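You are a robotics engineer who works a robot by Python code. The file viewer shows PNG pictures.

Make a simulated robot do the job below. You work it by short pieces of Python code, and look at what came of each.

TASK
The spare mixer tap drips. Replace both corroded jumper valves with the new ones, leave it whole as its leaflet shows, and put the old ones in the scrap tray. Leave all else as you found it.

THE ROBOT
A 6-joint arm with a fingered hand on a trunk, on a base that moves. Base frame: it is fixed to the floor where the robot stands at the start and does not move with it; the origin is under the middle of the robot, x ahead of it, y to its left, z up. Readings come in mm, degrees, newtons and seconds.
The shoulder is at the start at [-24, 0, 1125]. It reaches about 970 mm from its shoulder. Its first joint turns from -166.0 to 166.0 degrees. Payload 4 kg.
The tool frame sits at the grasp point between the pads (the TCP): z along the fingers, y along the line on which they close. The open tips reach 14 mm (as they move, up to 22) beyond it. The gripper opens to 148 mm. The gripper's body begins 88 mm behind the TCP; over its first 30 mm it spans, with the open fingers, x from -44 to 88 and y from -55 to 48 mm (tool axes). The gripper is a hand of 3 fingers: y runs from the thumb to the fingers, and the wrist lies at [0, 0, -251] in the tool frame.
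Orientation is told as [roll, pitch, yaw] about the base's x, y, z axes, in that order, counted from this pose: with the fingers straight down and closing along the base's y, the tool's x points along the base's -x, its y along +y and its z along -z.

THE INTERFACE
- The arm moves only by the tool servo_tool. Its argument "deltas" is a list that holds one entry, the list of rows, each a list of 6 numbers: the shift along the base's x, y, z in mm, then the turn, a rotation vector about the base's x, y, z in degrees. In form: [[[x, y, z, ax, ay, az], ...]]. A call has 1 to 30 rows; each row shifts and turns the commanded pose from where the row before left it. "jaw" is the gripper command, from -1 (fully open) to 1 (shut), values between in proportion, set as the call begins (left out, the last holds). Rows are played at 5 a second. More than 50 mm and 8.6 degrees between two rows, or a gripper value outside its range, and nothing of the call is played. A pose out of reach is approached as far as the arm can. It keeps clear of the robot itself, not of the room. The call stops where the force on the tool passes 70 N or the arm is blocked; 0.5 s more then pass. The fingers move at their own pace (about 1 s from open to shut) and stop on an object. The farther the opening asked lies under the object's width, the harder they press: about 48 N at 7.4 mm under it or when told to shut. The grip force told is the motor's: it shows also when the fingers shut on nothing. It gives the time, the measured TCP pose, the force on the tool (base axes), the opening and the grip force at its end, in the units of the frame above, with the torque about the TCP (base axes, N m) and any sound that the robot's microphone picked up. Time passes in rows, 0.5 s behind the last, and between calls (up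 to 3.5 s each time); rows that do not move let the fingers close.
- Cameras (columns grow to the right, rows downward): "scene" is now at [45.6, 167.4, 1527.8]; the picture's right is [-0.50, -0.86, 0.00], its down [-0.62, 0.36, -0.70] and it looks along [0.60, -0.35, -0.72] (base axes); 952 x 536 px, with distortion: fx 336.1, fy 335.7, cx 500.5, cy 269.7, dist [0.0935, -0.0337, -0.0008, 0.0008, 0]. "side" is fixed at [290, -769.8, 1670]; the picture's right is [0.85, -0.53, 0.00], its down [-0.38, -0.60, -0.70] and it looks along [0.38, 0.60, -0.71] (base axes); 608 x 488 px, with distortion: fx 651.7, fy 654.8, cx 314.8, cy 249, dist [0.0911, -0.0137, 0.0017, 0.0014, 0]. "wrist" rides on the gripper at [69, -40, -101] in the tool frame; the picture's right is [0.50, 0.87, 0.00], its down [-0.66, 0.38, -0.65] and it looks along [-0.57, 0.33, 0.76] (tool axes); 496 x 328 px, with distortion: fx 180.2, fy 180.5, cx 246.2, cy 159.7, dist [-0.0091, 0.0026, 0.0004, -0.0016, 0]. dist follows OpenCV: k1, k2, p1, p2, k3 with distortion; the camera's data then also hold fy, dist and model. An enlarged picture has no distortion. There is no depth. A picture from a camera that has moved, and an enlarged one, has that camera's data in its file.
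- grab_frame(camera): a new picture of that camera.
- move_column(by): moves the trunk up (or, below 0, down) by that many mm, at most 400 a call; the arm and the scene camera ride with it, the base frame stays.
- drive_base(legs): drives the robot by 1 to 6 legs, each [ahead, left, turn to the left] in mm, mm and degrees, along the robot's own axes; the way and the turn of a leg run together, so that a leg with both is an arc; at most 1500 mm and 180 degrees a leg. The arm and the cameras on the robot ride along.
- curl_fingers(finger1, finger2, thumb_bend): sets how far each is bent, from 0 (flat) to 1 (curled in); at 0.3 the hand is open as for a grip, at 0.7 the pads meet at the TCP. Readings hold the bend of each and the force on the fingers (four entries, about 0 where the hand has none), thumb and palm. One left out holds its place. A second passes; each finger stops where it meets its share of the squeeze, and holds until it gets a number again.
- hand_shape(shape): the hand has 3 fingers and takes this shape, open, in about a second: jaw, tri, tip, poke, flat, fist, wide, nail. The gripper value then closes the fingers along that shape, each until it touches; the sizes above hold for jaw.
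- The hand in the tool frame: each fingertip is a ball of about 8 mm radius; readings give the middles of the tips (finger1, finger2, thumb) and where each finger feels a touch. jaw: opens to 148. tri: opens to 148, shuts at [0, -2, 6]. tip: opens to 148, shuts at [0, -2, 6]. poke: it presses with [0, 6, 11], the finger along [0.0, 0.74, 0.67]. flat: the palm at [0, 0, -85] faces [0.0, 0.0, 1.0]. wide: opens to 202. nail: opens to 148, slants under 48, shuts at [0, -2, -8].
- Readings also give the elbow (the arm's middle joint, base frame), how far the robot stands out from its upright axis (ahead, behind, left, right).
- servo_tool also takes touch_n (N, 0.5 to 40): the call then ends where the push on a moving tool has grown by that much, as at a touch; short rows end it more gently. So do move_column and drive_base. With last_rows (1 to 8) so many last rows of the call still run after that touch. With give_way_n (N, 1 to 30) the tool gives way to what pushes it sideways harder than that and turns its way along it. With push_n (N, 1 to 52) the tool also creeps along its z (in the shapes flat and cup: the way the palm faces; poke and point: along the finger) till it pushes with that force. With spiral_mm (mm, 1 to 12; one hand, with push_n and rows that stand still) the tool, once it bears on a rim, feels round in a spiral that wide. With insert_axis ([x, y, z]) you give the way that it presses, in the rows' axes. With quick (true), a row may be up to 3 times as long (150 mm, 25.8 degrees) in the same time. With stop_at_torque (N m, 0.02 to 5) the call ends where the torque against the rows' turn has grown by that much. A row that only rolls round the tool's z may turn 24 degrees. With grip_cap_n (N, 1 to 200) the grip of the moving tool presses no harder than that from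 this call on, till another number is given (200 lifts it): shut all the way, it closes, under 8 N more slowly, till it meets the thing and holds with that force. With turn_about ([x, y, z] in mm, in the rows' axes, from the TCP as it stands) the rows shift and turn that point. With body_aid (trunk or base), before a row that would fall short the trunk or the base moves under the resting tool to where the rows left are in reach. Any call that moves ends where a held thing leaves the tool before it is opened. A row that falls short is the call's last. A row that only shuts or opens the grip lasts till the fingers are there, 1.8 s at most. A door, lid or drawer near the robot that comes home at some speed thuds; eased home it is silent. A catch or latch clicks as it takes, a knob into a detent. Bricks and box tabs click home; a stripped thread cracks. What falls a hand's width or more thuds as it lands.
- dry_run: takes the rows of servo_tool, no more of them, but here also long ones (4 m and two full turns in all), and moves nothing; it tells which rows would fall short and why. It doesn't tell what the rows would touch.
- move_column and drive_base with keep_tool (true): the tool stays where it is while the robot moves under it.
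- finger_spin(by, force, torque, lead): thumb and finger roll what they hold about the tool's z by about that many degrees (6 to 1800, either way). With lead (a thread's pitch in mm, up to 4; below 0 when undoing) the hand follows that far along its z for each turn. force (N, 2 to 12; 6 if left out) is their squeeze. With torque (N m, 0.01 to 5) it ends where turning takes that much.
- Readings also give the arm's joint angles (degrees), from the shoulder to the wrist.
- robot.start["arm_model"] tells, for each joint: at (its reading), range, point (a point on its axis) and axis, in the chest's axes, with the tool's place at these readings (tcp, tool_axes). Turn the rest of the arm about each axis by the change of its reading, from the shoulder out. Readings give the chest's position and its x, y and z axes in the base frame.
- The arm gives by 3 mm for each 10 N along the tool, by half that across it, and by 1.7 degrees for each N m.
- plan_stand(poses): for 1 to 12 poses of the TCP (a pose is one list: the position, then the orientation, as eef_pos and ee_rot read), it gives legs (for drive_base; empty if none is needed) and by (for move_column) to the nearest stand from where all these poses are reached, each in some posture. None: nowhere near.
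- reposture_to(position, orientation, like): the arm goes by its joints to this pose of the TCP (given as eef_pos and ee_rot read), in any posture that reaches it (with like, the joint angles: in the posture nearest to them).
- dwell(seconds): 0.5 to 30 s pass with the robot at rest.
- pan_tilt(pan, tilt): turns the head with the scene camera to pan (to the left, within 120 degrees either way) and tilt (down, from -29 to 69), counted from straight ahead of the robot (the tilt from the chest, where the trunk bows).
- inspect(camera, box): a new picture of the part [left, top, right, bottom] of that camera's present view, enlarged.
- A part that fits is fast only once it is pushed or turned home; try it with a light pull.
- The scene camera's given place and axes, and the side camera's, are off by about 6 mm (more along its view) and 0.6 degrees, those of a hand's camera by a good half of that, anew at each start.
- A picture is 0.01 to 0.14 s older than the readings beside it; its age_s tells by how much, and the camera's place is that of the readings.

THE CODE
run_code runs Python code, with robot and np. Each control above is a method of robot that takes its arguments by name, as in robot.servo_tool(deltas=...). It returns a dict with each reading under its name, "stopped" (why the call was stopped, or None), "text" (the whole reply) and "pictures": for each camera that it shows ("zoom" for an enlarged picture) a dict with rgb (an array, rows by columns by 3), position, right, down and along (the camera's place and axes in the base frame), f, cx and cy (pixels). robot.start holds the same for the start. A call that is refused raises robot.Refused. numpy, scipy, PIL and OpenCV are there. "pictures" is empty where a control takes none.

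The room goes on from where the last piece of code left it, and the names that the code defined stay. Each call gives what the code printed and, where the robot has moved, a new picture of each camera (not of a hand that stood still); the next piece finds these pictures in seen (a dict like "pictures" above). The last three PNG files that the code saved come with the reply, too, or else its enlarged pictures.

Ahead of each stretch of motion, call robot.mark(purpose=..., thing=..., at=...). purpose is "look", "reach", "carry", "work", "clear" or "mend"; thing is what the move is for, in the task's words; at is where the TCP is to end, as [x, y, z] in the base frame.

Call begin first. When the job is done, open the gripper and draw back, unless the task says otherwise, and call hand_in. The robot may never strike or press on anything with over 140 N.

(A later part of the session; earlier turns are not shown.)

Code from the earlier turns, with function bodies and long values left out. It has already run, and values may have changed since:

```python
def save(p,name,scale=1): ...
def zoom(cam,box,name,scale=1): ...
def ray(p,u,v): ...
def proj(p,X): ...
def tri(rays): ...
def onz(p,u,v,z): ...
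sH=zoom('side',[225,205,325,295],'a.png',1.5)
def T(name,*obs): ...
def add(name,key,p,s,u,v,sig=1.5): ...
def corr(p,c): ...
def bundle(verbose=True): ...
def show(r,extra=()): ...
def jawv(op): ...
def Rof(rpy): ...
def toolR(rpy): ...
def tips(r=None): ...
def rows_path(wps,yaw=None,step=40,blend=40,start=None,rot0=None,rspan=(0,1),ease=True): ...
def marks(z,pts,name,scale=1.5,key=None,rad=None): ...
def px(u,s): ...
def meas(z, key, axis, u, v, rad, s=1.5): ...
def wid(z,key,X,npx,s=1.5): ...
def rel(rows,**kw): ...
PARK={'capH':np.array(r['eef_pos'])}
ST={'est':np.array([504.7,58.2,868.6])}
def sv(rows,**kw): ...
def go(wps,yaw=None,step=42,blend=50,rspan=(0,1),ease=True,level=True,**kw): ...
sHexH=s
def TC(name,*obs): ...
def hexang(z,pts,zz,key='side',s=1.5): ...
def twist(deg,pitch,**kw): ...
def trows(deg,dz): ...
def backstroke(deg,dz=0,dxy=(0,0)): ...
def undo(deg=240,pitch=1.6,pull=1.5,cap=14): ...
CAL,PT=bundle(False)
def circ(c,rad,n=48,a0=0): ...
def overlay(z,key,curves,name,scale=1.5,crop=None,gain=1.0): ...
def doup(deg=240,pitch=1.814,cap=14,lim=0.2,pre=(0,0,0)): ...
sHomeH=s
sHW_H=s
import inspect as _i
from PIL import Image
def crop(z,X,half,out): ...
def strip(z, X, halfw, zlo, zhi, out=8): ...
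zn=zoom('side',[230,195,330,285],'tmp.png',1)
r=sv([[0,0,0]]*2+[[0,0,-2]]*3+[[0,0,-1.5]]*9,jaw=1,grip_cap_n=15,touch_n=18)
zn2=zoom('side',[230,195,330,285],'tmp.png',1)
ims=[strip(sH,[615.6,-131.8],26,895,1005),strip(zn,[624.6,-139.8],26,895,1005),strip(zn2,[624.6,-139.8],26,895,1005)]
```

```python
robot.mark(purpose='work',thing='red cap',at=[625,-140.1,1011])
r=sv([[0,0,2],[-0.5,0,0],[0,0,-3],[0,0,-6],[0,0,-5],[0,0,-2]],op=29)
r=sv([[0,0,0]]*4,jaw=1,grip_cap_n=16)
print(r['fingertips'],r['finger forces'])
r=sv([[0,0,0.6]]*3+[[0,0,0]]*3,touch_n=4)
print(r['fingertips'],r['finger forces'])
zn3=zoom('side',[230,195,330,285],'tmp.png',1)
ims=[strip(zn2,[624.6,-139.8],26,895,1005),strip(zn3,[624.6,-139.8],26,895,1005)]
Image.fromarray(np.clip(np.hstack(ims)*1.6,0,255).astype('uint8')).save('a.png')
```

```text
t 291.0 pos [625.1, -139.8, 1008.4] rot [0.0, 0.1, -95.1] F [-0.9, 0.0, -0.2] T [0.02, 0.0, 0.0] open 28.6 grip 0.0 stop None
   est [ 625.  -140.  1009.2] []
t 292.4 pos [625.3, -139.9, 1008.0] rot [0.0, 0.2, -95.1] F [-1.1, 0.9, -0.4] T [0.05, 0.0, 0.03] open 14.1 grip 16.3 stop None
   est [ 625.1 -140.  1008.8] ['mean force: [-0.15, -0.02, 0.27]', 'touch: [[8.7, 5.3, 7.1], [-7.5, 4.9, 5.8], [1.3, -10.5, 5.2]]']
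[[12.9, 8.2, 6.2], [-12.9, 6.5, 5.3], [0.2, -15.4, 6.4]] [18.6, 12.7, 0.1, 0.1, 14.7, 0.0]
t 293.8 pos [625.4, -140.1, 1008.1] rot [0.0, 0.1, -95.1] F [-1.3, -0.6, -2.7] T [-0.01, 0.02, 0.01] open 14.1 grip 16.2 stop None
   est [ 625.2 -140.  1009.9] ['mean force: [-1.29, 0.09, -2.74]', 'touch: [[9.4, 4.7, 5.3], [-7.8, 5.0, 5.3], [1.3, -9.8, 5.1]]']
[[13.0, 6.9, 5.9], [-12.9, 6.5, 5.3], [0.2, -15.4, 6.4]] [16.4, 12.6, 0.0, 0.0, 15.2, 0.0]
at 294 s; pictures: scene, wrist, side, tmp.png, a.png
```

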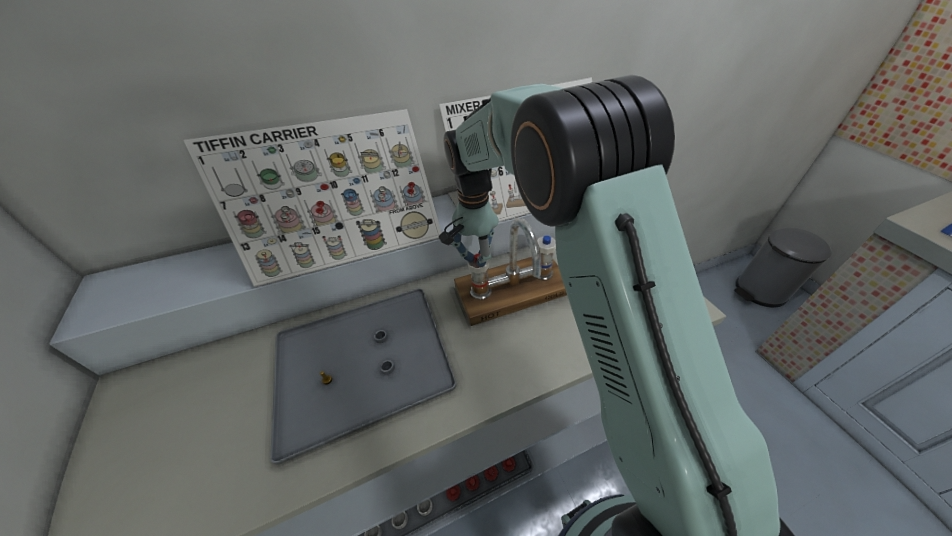

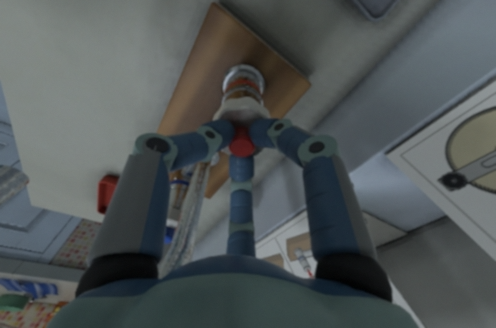

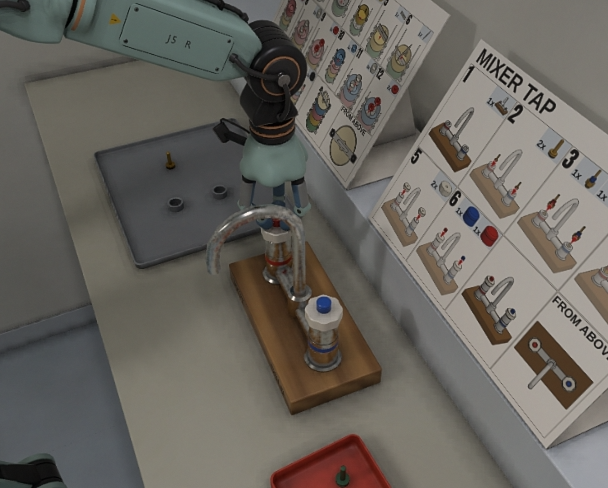

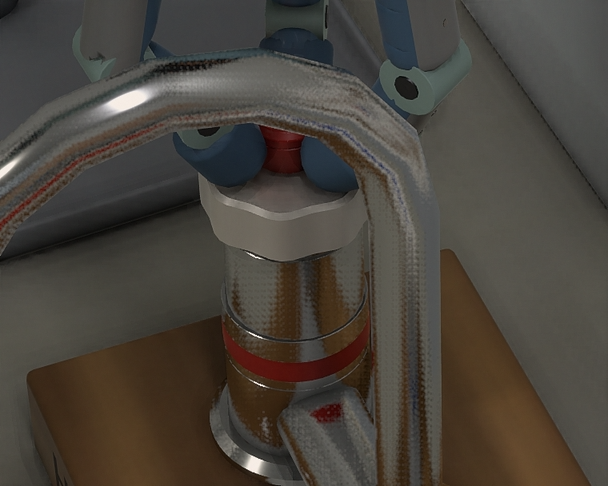

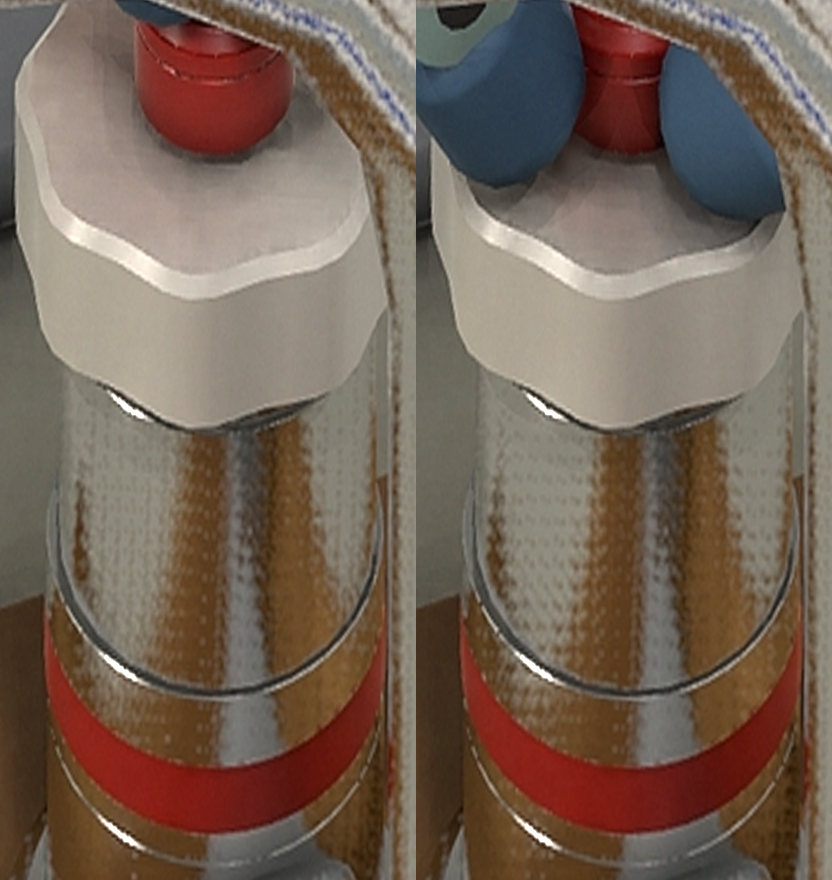

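```python
am=robot.start['arm_model']
print(am)
sCc=zoom('side',[275,275,375,375],'a.png',1.5)
cCc=zoom('scene',[505,215,585,295],'b.png',1.5)
print(CAL, sCc['rgb'].shape, cCc['rgb'].shape)
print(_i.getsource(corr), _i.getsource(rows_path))
```

```text
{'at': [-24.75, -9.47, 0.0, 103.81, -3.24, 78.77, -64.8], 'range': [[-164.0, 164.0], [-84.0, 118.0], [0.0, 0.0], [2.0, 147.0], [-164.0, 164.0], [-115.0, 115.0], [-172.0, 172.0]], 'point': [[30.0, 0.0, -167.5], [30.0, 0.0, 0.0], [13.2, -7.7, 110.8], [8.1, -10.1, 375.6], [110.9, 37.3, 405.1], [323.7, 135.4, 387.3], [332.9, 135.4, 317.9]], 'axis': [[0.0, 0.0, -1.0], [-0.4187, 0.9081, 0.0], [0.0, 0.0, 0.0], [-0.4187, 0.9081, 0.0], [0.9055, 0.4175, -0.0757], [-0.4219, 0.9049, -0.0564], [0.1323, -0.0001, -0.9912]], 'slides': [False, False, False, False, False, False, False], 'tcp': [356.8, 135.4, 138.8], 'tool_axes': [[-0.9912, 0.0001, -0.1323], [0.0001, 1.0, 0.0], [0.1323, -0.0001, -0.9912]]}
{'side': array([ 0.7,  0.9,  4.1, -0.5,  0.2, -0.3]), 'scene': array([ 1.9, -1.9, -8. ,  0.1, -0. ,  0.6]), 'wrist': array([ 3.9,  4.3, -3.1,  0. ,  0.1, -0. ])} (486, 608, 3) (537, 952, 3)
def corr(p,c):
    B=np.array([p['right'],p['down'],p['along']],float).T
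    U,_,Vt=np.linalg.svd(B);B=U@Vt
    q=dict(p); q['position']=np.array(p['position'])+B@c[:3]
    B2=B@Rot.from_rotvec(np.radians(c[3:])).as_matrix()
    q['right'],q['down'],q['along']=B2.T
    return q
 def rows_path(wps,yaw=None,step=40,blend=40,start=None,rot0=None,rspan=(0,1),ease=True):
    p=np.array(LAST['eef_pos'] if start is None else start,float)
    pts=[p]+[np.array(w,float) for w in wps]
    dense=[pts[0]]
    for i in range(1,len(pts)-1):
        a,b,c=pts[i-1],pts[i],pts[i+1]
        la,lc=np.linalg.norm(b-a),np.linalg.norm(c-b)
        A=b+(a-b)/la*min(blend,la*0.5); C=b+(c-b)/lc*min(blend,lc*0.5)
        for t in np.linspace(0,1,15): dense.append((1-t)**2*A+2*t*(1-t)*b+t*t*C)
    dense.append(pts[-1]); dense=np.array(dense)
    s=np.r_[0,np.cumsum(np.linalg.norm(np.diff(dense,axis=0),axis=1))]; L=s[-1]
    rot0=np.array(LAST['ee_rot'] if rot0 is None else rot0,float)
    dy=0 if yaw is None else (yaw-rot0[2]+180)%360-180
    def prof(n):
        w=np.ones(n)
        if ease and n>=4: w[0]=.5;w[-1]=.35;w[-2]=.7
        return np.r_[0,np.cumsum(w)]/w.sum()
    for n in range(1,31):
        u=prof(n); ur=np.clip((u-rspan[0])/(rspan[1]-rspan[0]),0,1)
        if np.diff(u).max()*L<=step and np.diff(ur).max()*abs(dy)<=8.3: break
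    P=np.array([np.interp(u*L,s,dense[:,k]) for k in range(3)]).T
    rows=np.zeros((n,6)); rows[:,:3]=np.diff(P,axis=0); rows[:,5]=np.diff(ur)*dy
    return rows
at 294 s; pictures: a.png, b.png
```

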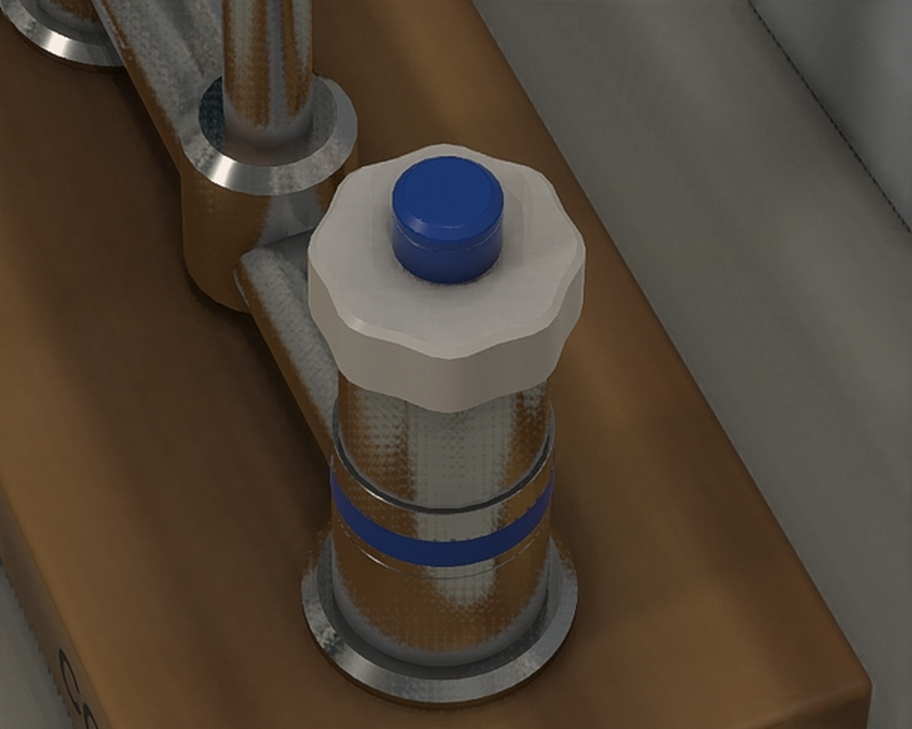

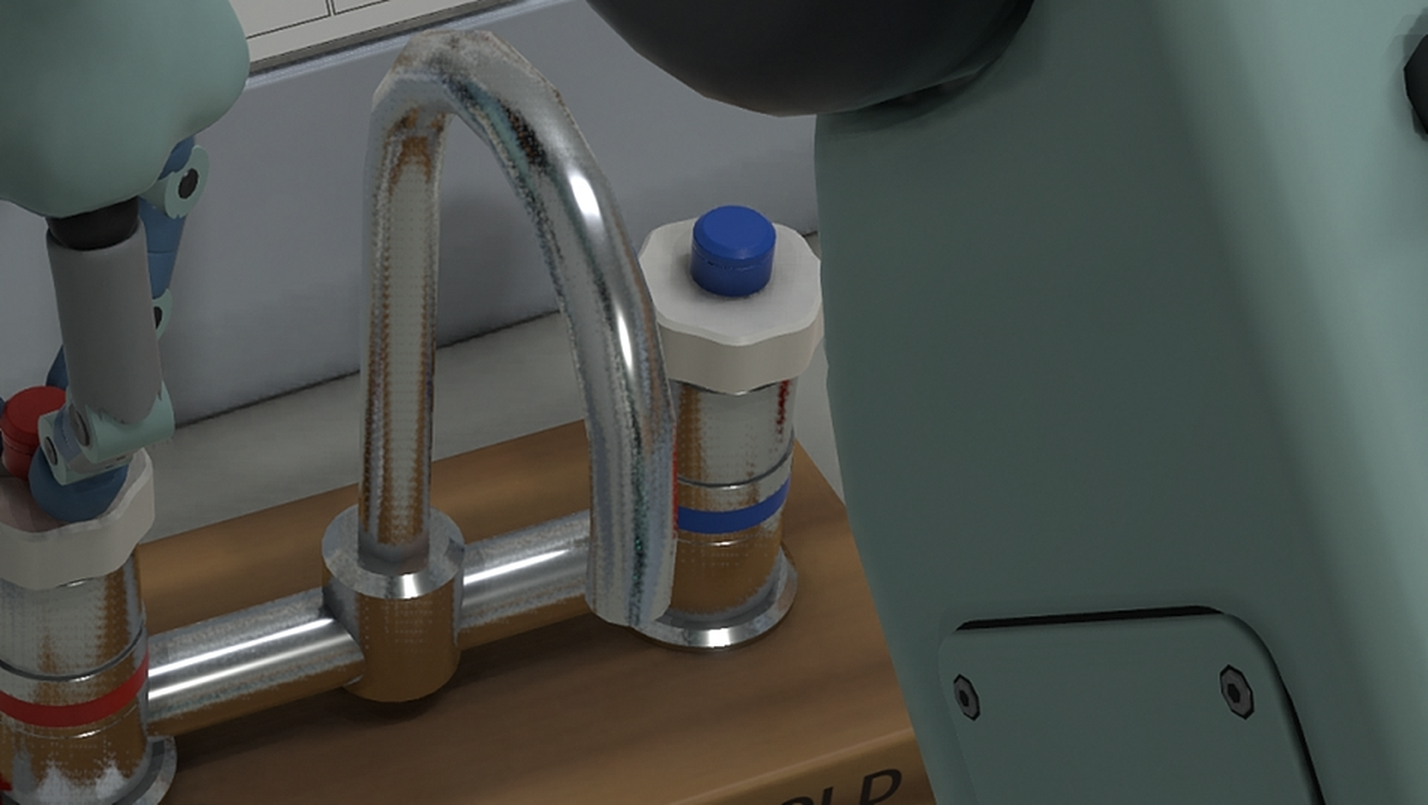

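```python
X=TC('blue cap top',('side',sCc,1.5,448,191),('scene',cCc,1.5,735,229.5))
print(onz(corr(sCc,CAL['side']),px(448,1.5),px(191,1.5),1007))
print('orig', [k for k in PT] if isinstance(PT,dict) else PT)
print(PT)
# az of arm
sh=np.array([22,-70])+30*np.array([0.99,0])
for nm,P in (('hot',(624.6,-139.8)),('cold',X[:2]),('cap',(505,58)),('ring',(559,128)),('newB',(598,242)),('scrap',(490,-505))):
    d=np.array(P)-sh; print(nm,np.degrees(np.arctan2(d[1],d[0])).round(1))
print(robot.dry_run(deltas=[[[0,0,160,0,0,0],[X[0]-625,X[1]+140,0,0,0,40],[0,0,-210,0,0,0],[0,0,0,0,0,60],[0,0,0,0,0,30],[0,0,0,0,0,20],[0,0,0,0,0,10],[0,0,0,0,0,10]]])['text'])
```

```text
blue cap top [ 597.5 -312.6 1006.2] [0.4 0.4]
[ 597.6 -312.9 1007. ]
orig ['bCFb', 'bCFt', 'bHFt', 'bc', 'f1a', 'f2a', 'flC', 'flH', 'r1', 'r2', 'rc', 'spb', 'tha', 'vAd', 'vAt', 'vBd', 'vBt']
{'bCFb': array([ 521. , -348.5,  851.1]), 'bCFt': array([ 521.2, -348. ,  882.2]), 'bHFt': array([554.4, -73. , 882.3]), 'bc': array([ 595.4, -305.4, 1006. ]), 'f1a': array([ 633.7, -104.2, 1058.6]), 'f2a': array([ 628.8, -161.2, 1059.3]), 'flC': array([ 595.5, -305.6,  884. ]), 'flH': array([ 615.4, -131. ,  884. ]), 'r1': array([558.5, 127.1, 864.9]), 'r2': array([642.6, 116.1, 864.9]), 'rc': array([ 615.8, -131.1, 1006. ]), 'spb': array([ 605.7, -219.2,  930.4]), 'tha': array([ 582.3, -128.2, 1059.5]), 'vAd': array([506.6, 250.9, 859.4]), 'vAt': array([506.6, 250.9, 886.7]), 'vBd': array([597.8, 241.6, 859.4]), 'vBt': array([597.7, 241.7, 886.6])}
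hot -6.9
cold -24.0
cap 15.8
ring 21.3
newB 29.7
scrap -44.8
would fall short: row 7, 8 (row 7: joint 6 at its end (1 is at the shoulder); short by 1.0 mm and 8.0 degrees; another posture of the arm reaches the last pose; with body_aid the robot looks for a place from which the rows are in reach)
fingertips at the last pose, as now bent (base frame): [[588.0, -323.0, 955.0], [594.0, -298.0, 956.0], [612.0, -316.0, 955.0]]
at 294 s; pictures: scene, wrist, side
```

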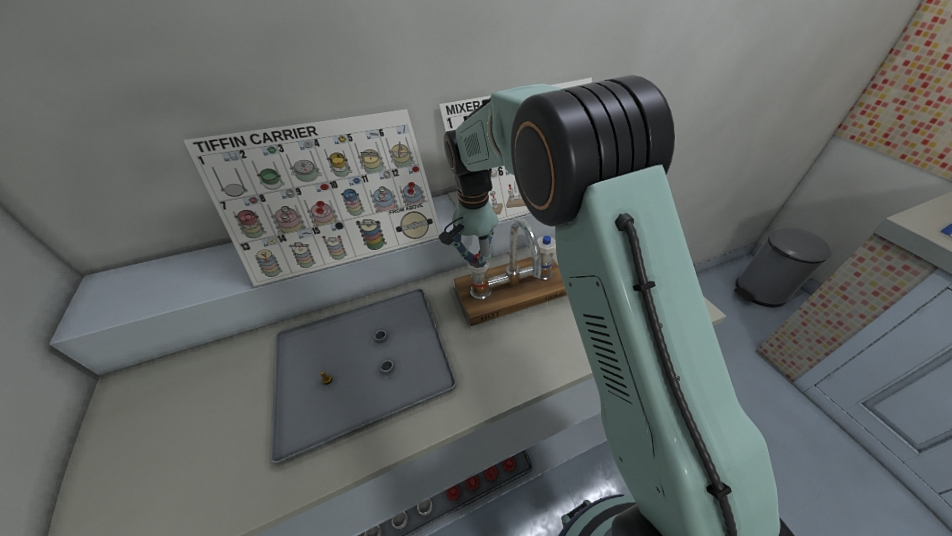

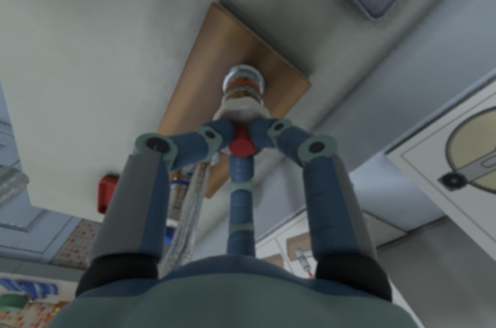

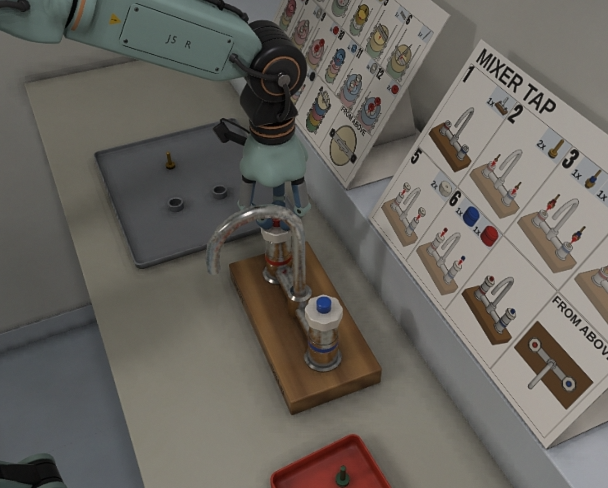

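```python
COLD=np.array([597.5,-312.7])
robot.mark(purpose='clear',thing='red cap',at=[625,-140,1012])
r=sv([[0,0,-1],[0,0,2]],op=32)
robot.mark(purpose='reach',thing='blue cap',at=[*COLD,1026])
r=go([[625,-140,1155],[*COLD,1155],[*COLD,1026]],yaw=-62,rspan=(0.1,0.7))
wC0=zoom('wrist',[160,90,330,220],'b.png',2)
sC0=zoom('side',[275,255,375,355],'a.png',1.5)
print(r['fingertips'],r['joint angles'])
```

```text
t 295.3 pos [625.5, -139.1, 1011.9] rot [0.1, 0.1, -95.1] F [-0.1, 0.2, -0.1] T [0.03, -0.05, -0.01] open 32.6 grip 0.0 stop None
   est [ 625.3 -139.7 1011.2] []
t 298.2 pos [596.3, -311.5, 1027.3] rot [0.3, -0.1, -62.3] F [-0.3, 0.8, 0.8] T [-0.01, -0.01, 0.04] open 32.6 grip 0.1 stop None
   est [ 597.1 -312.3 1026.4] []
[[21.3, 12.2, 6.0], [-19.6, 11.8, 6.3], [-0.3, -23.6, 6.1]] [24.9, 32.5, 0.0, 75.9, 3.6, 64.5, -53.9]
at 298 s; pictures: scene, wrist, side, b.png, a.png
```

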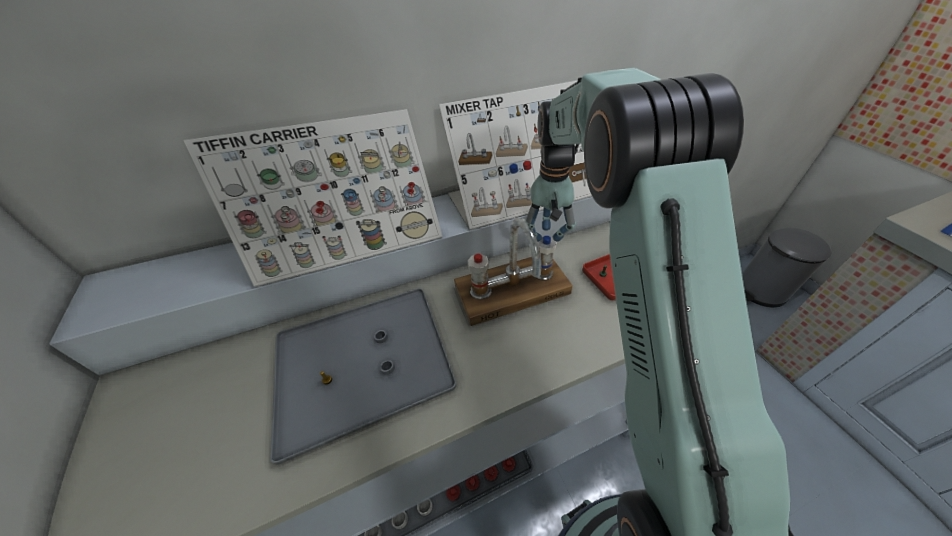

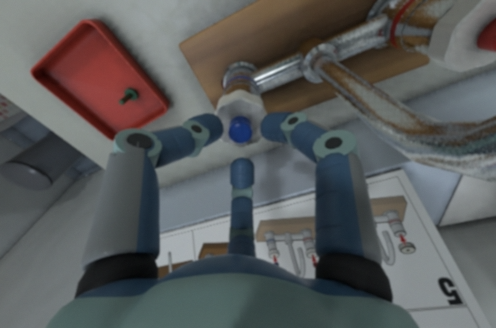

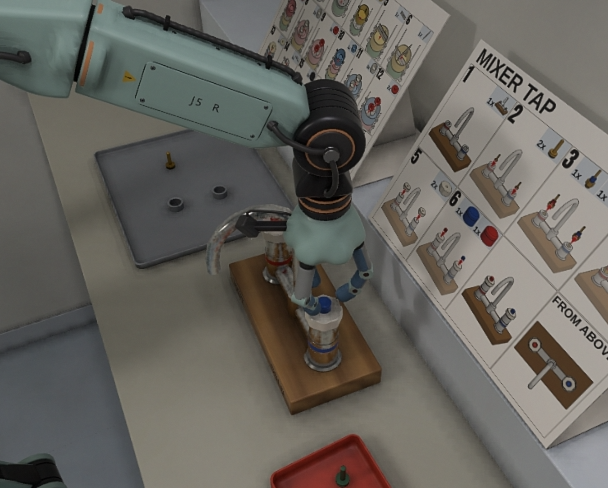

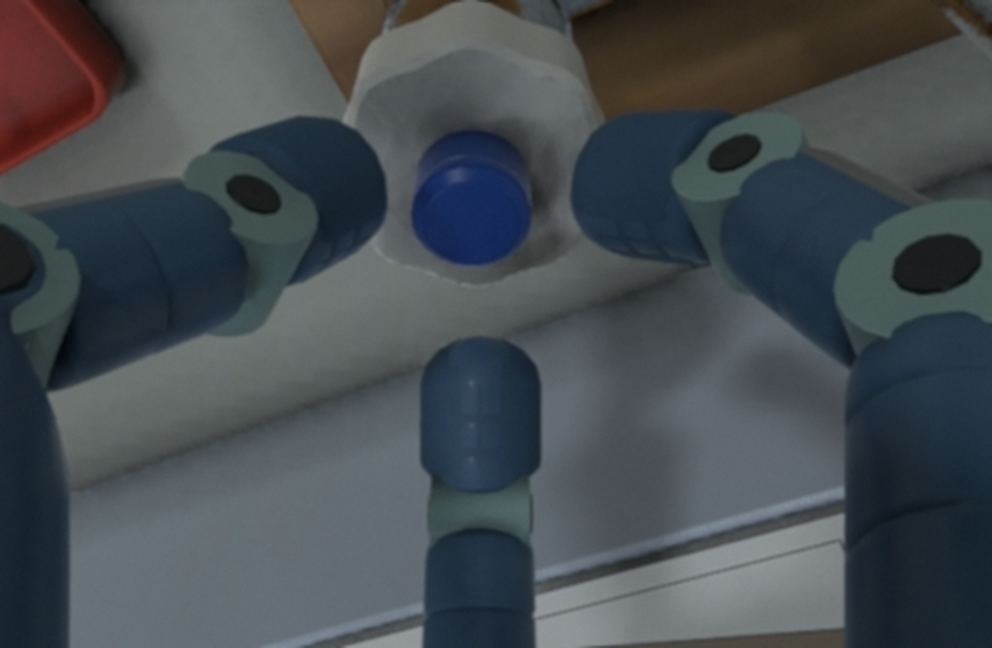

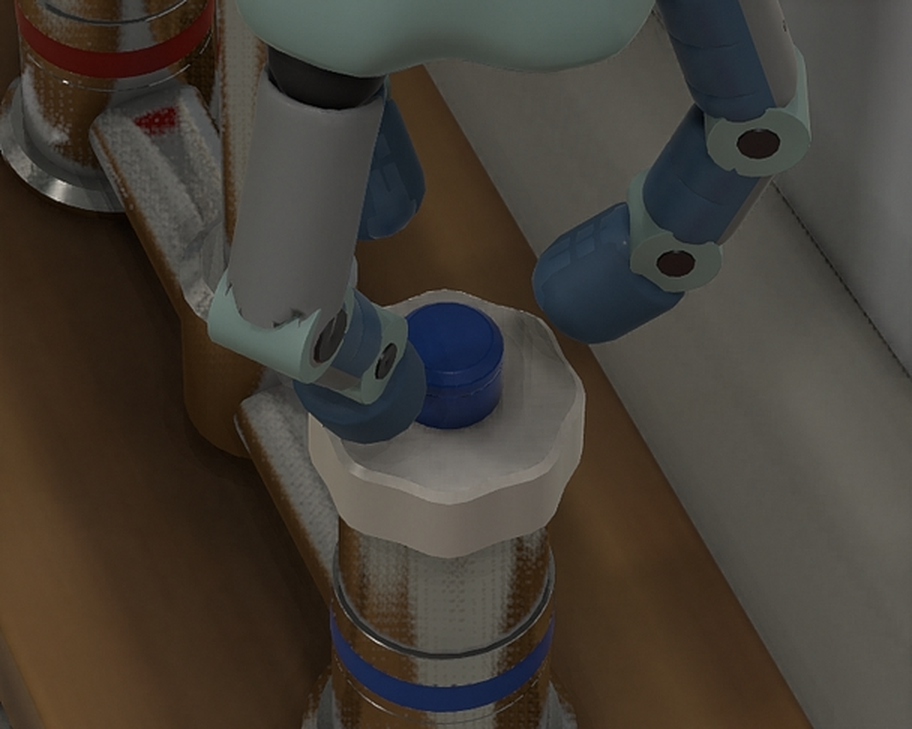

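```python
robot.mark(purpose='reach',thing='blue cap',at=[597.5,-313.3,1009])
r=sv([[0.3,-1.0,-5],[0.1,-0.1,-7],[0,0,-4],[0,0,-1.5]],op=29)
r=sv([[0,0,0]]*4,jaw=1,grip_cap_n=22)
print(r['fingertips'],r['finger forces'])
wCapC0=zoom('wrist',[160,90,330,220],'c.png',2)
robot.mark(purpose='work',thing='blue cap',at=[597.5,-313.3,1026])
r=sv([[0,0,1.5],[0,0,2],[0,0,2.5],[0,0,3],[0,0,4],[0,0,4]])
print(r['fingertips'],r['finger forces'])
wCapC=zoom('wrist',[160,90,330,220],'b.png',2)
sCapC=zoom('side',[275,255,375,355],'a.png',1.5)
```

```text
t 299.4 pos [598.1, -314.6, 1009.8] rot [0.2, -0.1, -62.4] F [-0.4, -0.5, -0.8] T [0.0, -0.01, -0.03] open 29.2 grip 0.0 stop None
   est [ 597.7 -313.8 1009.2] []
t 300.8 pos [597.6, -314.9, 1009.5] rot [0.2, -0.1, -62.4] F [-2.4, -0.9, 0.6] T [0.0, 0.06, -0.05] open 15.8 grip 15.2 stop None
   est [ 597.7 -314.1 1009.3] ['mean force: [-0.59, -0.27, 0.1]', 'touch: [[8.7, 5.2, 4.7], [-8.0, 4.9, 5.2], [-0.4, -10.3, 5.0]]']
[[13.9, 7.7, 4.7], [-12.6, 8.9, 5.2], [0.0, -15.0, 5.9]] [13.0, 13.3, 0.1, 0.0, 15.2, 0.0]
t 302.3 pos [598.7, -312.7, 1025.8] rot [0.2, -0.2, -62.4] F [0.4, 0.3, -0.4] T [0.03, 0.01, 0.0] open 15.3 grip 15.7 stop None
   est [ 598.  -313.7 1026.1] ['touch: [[8.3, 5.8, 5.3], [-8.6, 5.1, 4.6], [-0.1, -10.1, 6.2]]', 'heard: pop']
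[[13.9, 7.7, 4.7], [-12.8, 6.7, 4.9], [0.0, -15.0, 5.9]] [15.3, 15.0, 0.0, 0.0, 14.8, 0.0]
at 302 s; pictures: scene, wrist, side, c.png, b.png, a.png
```

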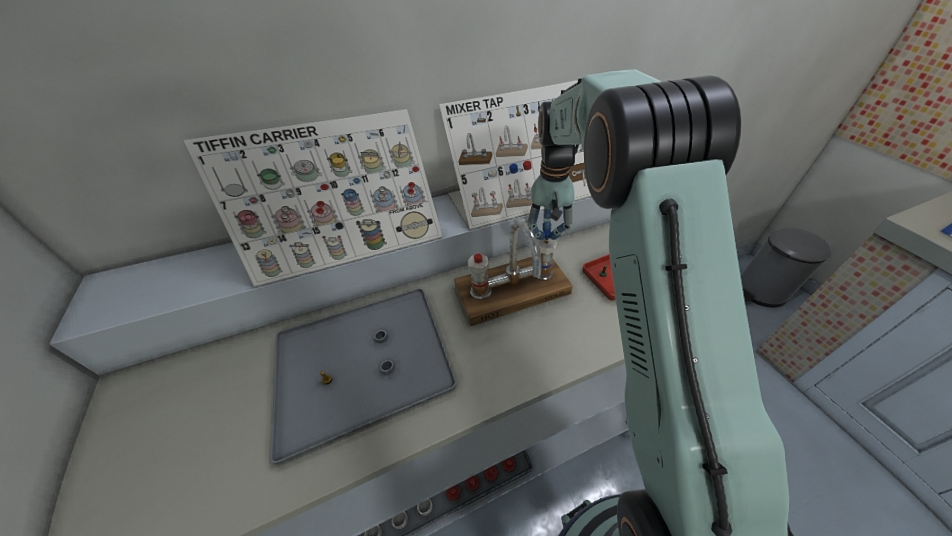

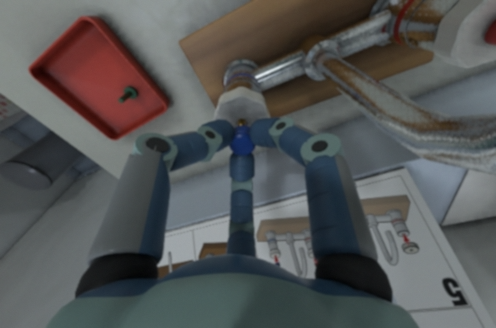

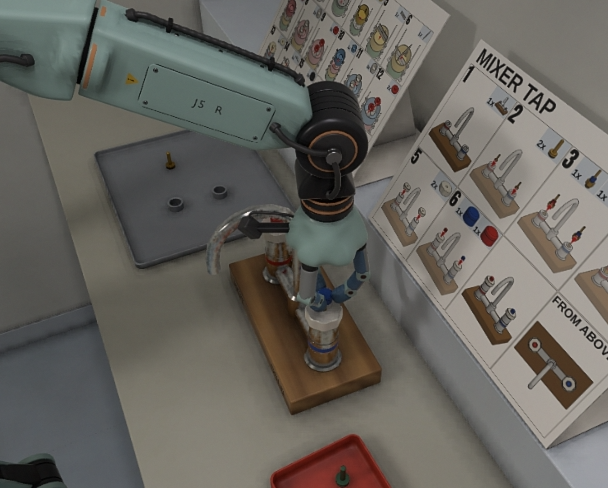

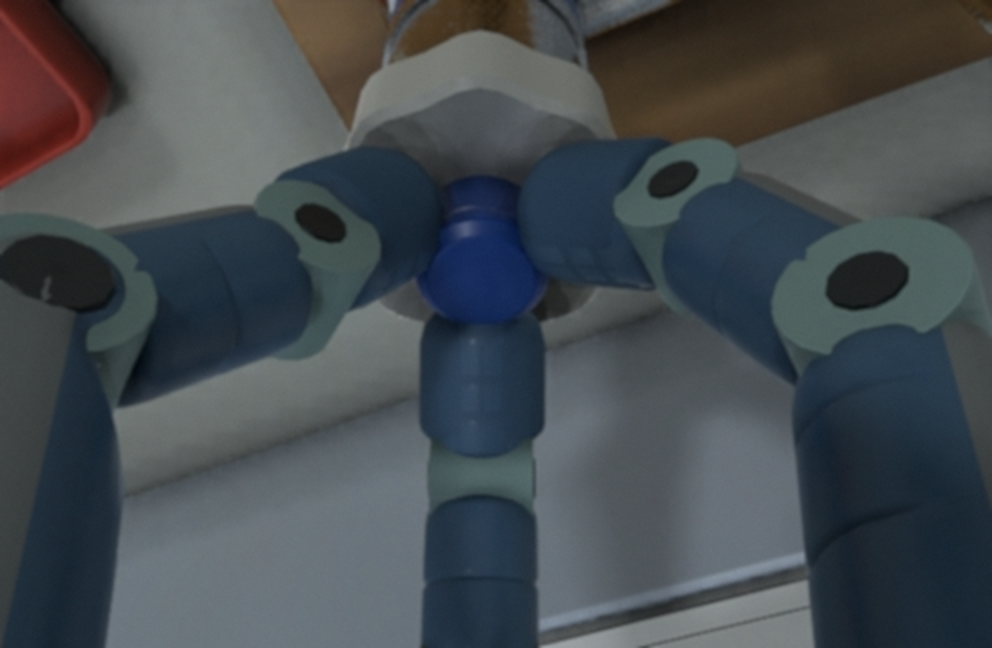

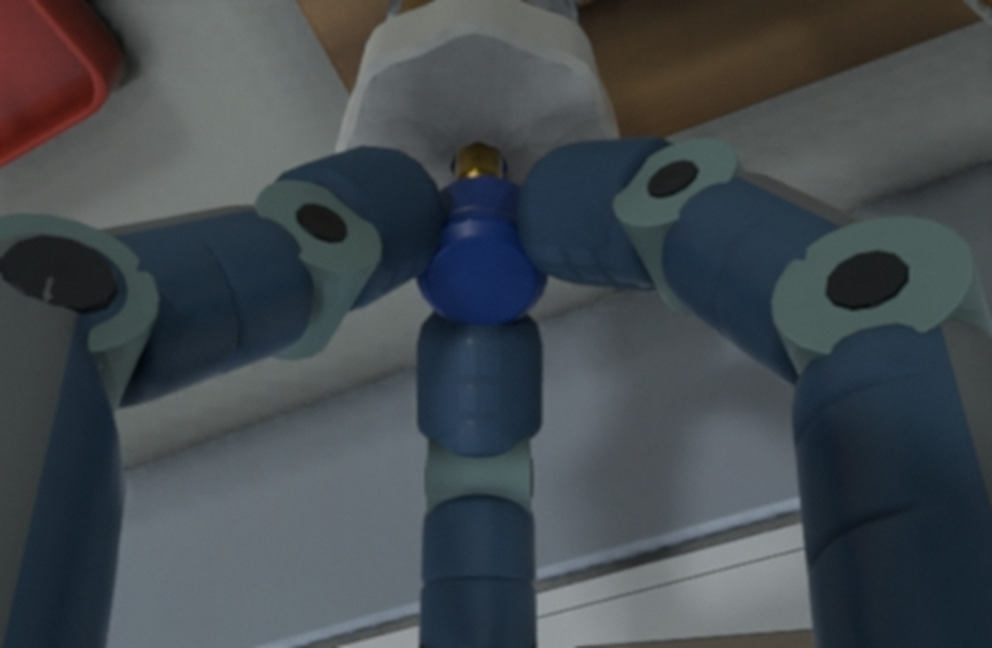

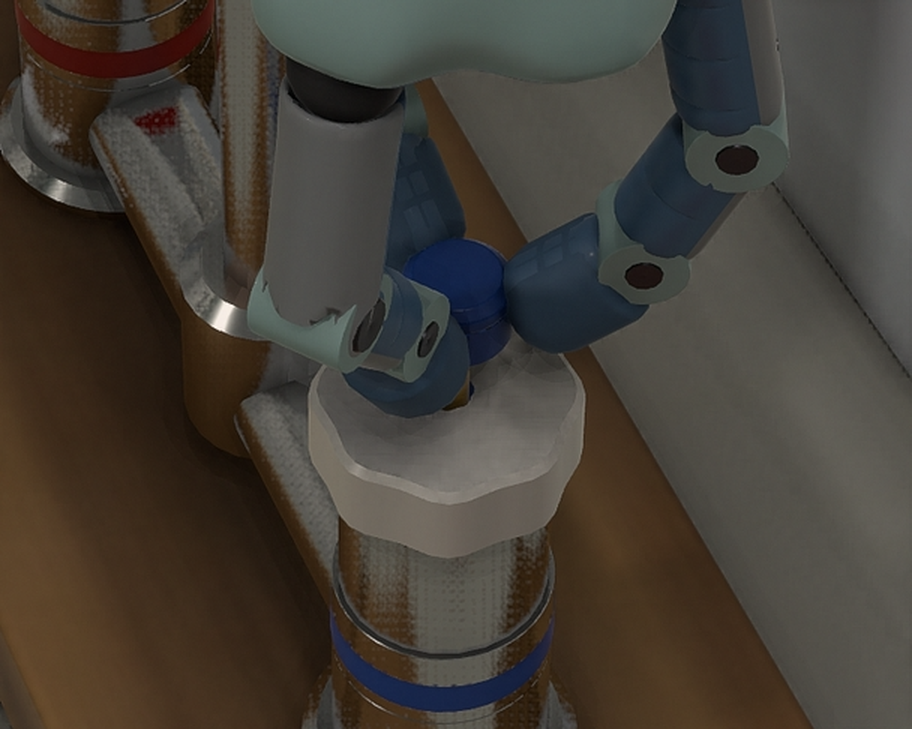

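```python
robot.mark(purpose='carry',thing='blue cap',at=[505,58,869.3])
r=go([[598,-313.7,1160],[545,-100,1160],[505,58,990],[505,58,875]],blend=60,step=45)
r=sv([[0,0,-2],[0,0,-1.5],[0,0,-1],[0,0,-1],[0,0,-0.7],[0,0,0]],touch_n=2.5)
print(r['fingertips'],r['finger forces'])
b=zoom('wrist',[160,90,330,220],'b.png',2)
```

```text
t 306.1 pos [504.9, 57.7, 874.1] rot [-0.1, 0.3, -61.9] F [0.1, -0.8, -0.6] T [0.01, -0.01, -0.02] open 15.6 grip 15.4 stop None
   est [505.   57.9 874.7] ['touch: [[9.0, 6.3, 5.1], [-8.6, 6.2, 4.8], [-1.0, -8.9, 5.2]]']
t 307.5 pos [504.1, 58.5, 868.8] rot [0.0, 0.3, -61.9] F [0.3, -0.3, -1.1] T [-0.01, -0.02, -0.05] open 15.7 grip 15.1 stop None
   est [504.7  58.1 868.6] ['touch: [[9.2, 6.2, 4.9], [-7.9, 6.0, 5.0], [-0.5, -8.6, 4.9]]']
[[13.3, 8.6, 4.9], [-13.1, 8.3, 5.6], [0.8, -14.1, 5.1]] [15.9, 15.0, 0.1, 0.0, 12.6, 0.0]
at 308 s; pictures: scene, wrist, side, b.png
```

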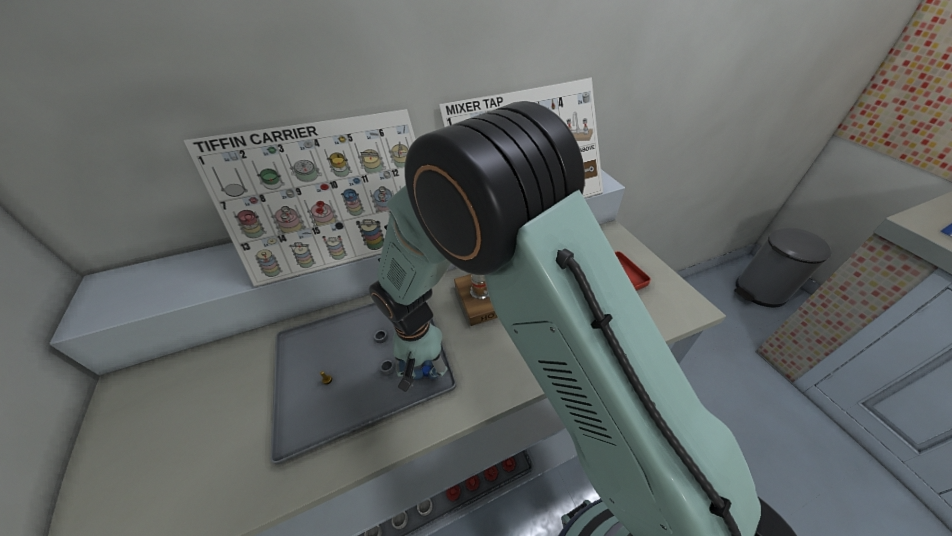

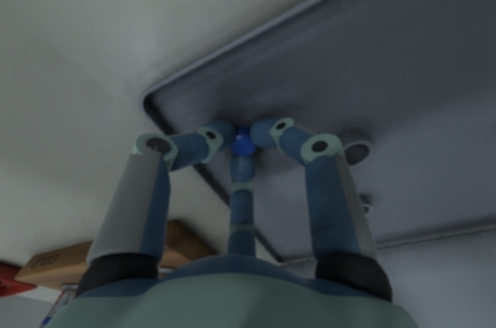

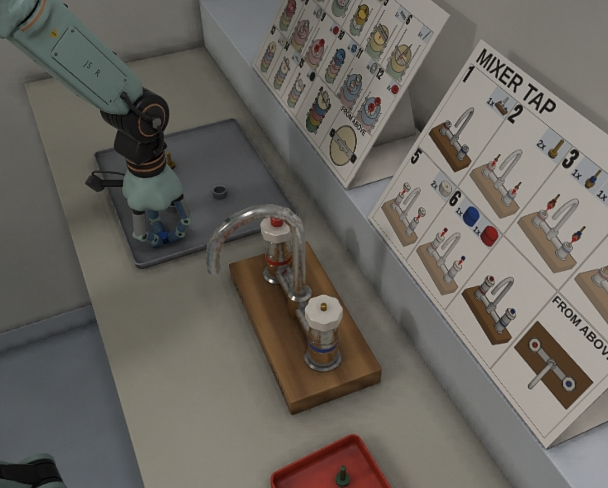

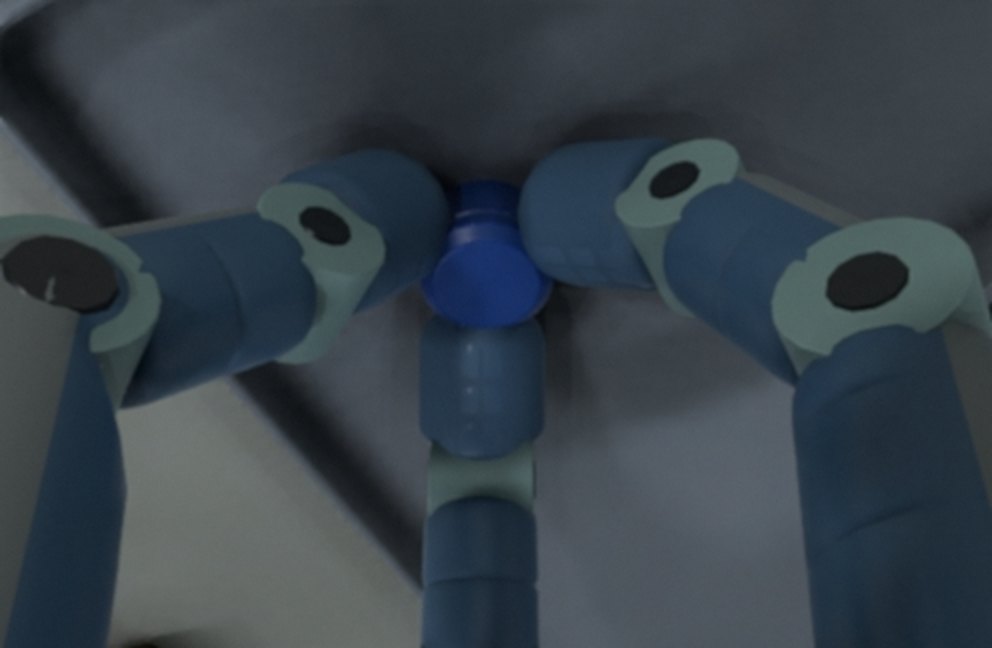

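```python
PARK['capC']=ST['est'].copy()
robot.mark(purpose='clear',thing='blue cap',at=[505,58,900])
r=sv([[0,0,0],[0,0,3],[0,0,12],[0,0,20]],op=30)
COLD=np.array([597.4,-313.3])
robot.mark(purpose='reach',thing='cold handle',at=[*COLD,990.8])
r=go([[505,58,1000],[545,-100,1160],[*COLD,1160],[*COLD,1012]],blend=60,step=45,op=64)
b=zoom('wrist',[160,90,330,220],'b.png',2)
a=zoom('side',[275,255,375,355],'a.png',1.5)
print(r['fingertips'])
```

```text
t 309.4 pos [504.2, 56.7, 903.6] rot [0.0, 0.3, -61.9] F [0.4, 0.4, 0.6] T [0.04, 0.06, 0.01] open 31.7 grip 0.0 stop None
   est [504.6  57.7 903.6] []
t 313.3 pos [599.2, -312.9, 1013.1] rot [0.0, -0.2, -61.8] F [0.0, 0.0, 0.0] T [-0.01, -0.01, 0.0] open 64.1 grip 0.1 stop None
   est [ 597.9 -313.2 1012.3] []
[[35.3, 20.3, 6.0], [-34.3, 21.0, 6.8], [0.6, -40.0, 5.8]]
at 313 s; pictures: scene, wrist, side, b.png, a.png
```

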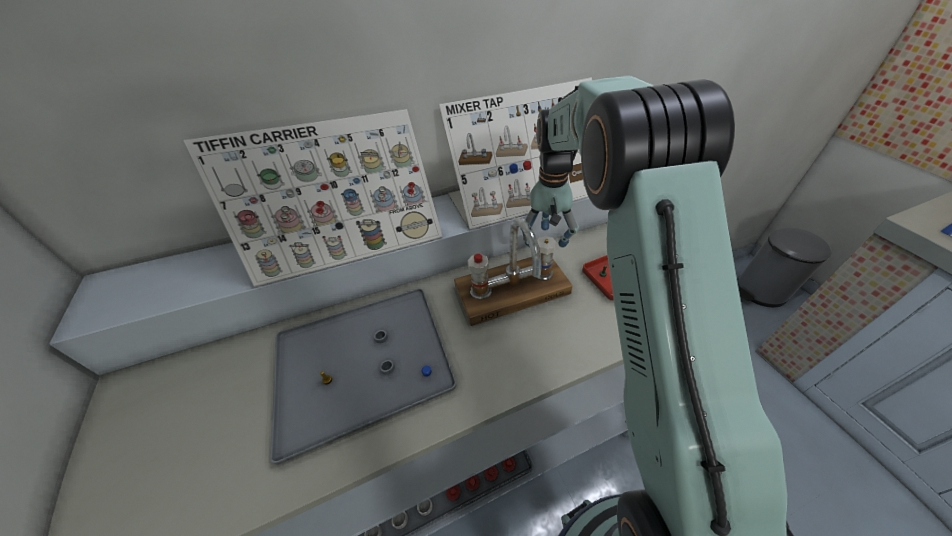

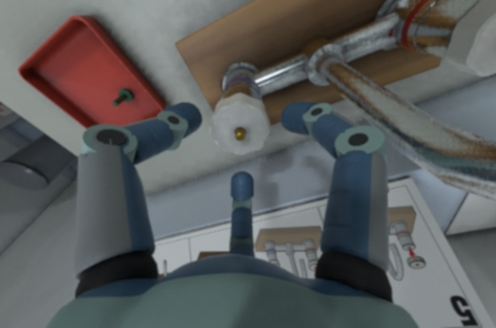

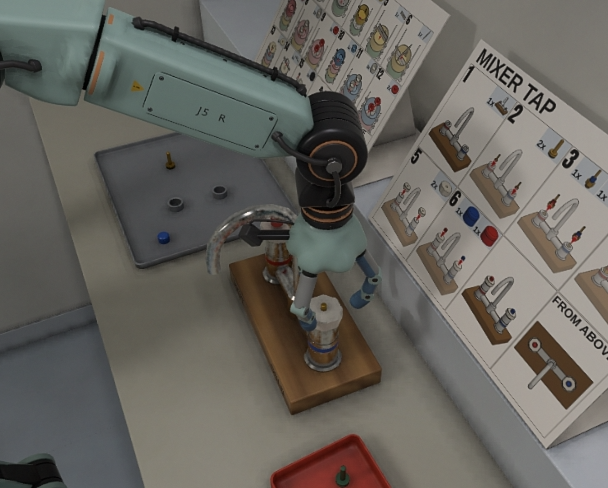

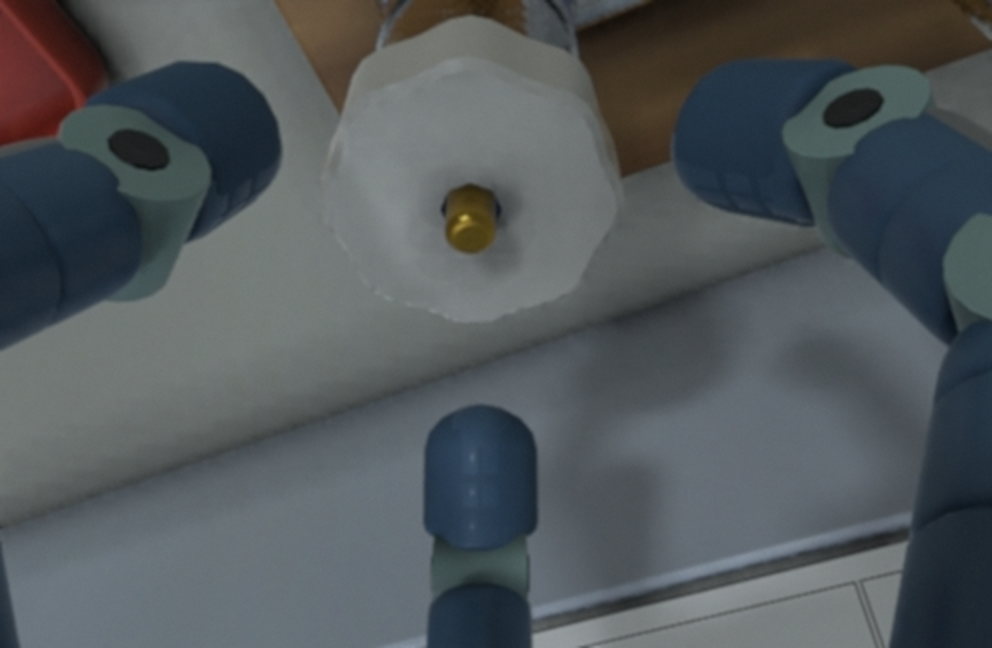

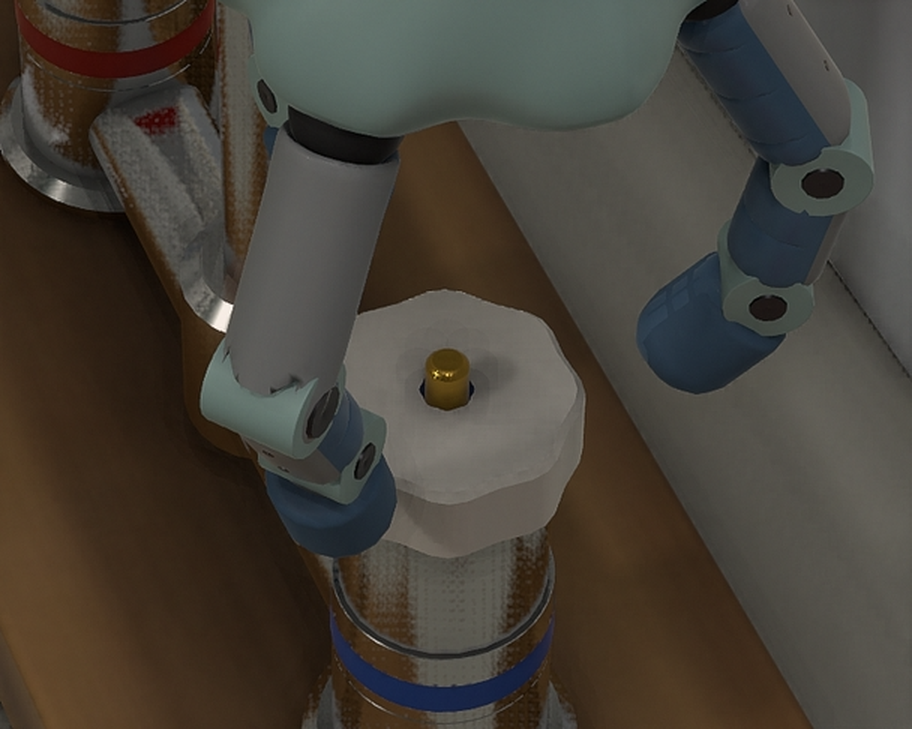

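```python
robot.mark(purpose='reach',thing='cold handle',at=[597.2,-314.2,990.8])
r=sv([[-0.7,-1.0,-6],[0,0,-9],[0,0,-5],[0,0,-1.6]])
r=sv([[0,0,0]]*3,jaw=1,grip_cap_n=16)
print(r['fingertips'],r['finger forces'])
wHdC0=zoom('wrist',[160,90,330,220],'c.png',2)
robot.mark(purpose='carry',thing='cold handle',at=[588,58,869.2])
r=sv([[0,0,2],[0,0,4],[0,0,8],[0,0,10],[0,0,8]],touch_n=10)
print(r['fingertips'],r['finger forces'])
wHdC=zoom('wrist',[160,90,330,220],'b.png',2)
sHdC=zoom('side',[275,255,375,355],'a.png',1.5)
```

```text
t 314.4 pos [597.4, -314.0, 991.1] rot [0.1, -0.2, -61.8] F [0.8, -0.7, 0.8] T [-0.02, 0.02, 0.01] open 64.1 grip 0.1 stop None
   est [ 597.3 -314.1  990.8] []
t 316.1 pos [597.2, -313.9, 990.8] rot [0.0, -0.2, -61.8] F [0.8, 0.3, 0.2] T [-0.01, 0.0, 0.01] open 44.1 grip 16.0 stop None
   est [ 597.3 -314.1  990.8] ['mean force: [0.08, 0.09, 0.18]', 'touch: [[20.6, 12.3, 4.4], [-20.8, 10.9, 4.5], [0.3, -24.0, 5.2]]']
[[25.7, 15.2, 4.2], [-25.0, 13.5, 4.3], [-0.2, -29.1, 5.0]] [13.9, 13.1, 0.0, 0.0, 14.0, 0.0]
t 318.1 pos [597.4, -314.5, 1023.1] rot [0.1, -0.2, -61.8] F [-0.3, -0.5, 0.0] T [0.02, -0.01, 0.0] open 44.1 grip 15.9 stop None
   est [ 597.3 -314.2 1022.9] ['touch: [[20.1, 11.8, 5.2], [-21.0, 10.9, 4.7], [-0.3, -23.9, 4.8]]']
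[[25.7, 15.2, 4.2], [-25.0, 13.5, 4.3], [-0.2, -29.1, 5.0]] [13.7, 13.2, 0.0, 0.0, 13.9, 0.0]
at 318 s; pictures: scene, wrist, side, c.png, b.png, a.png
```

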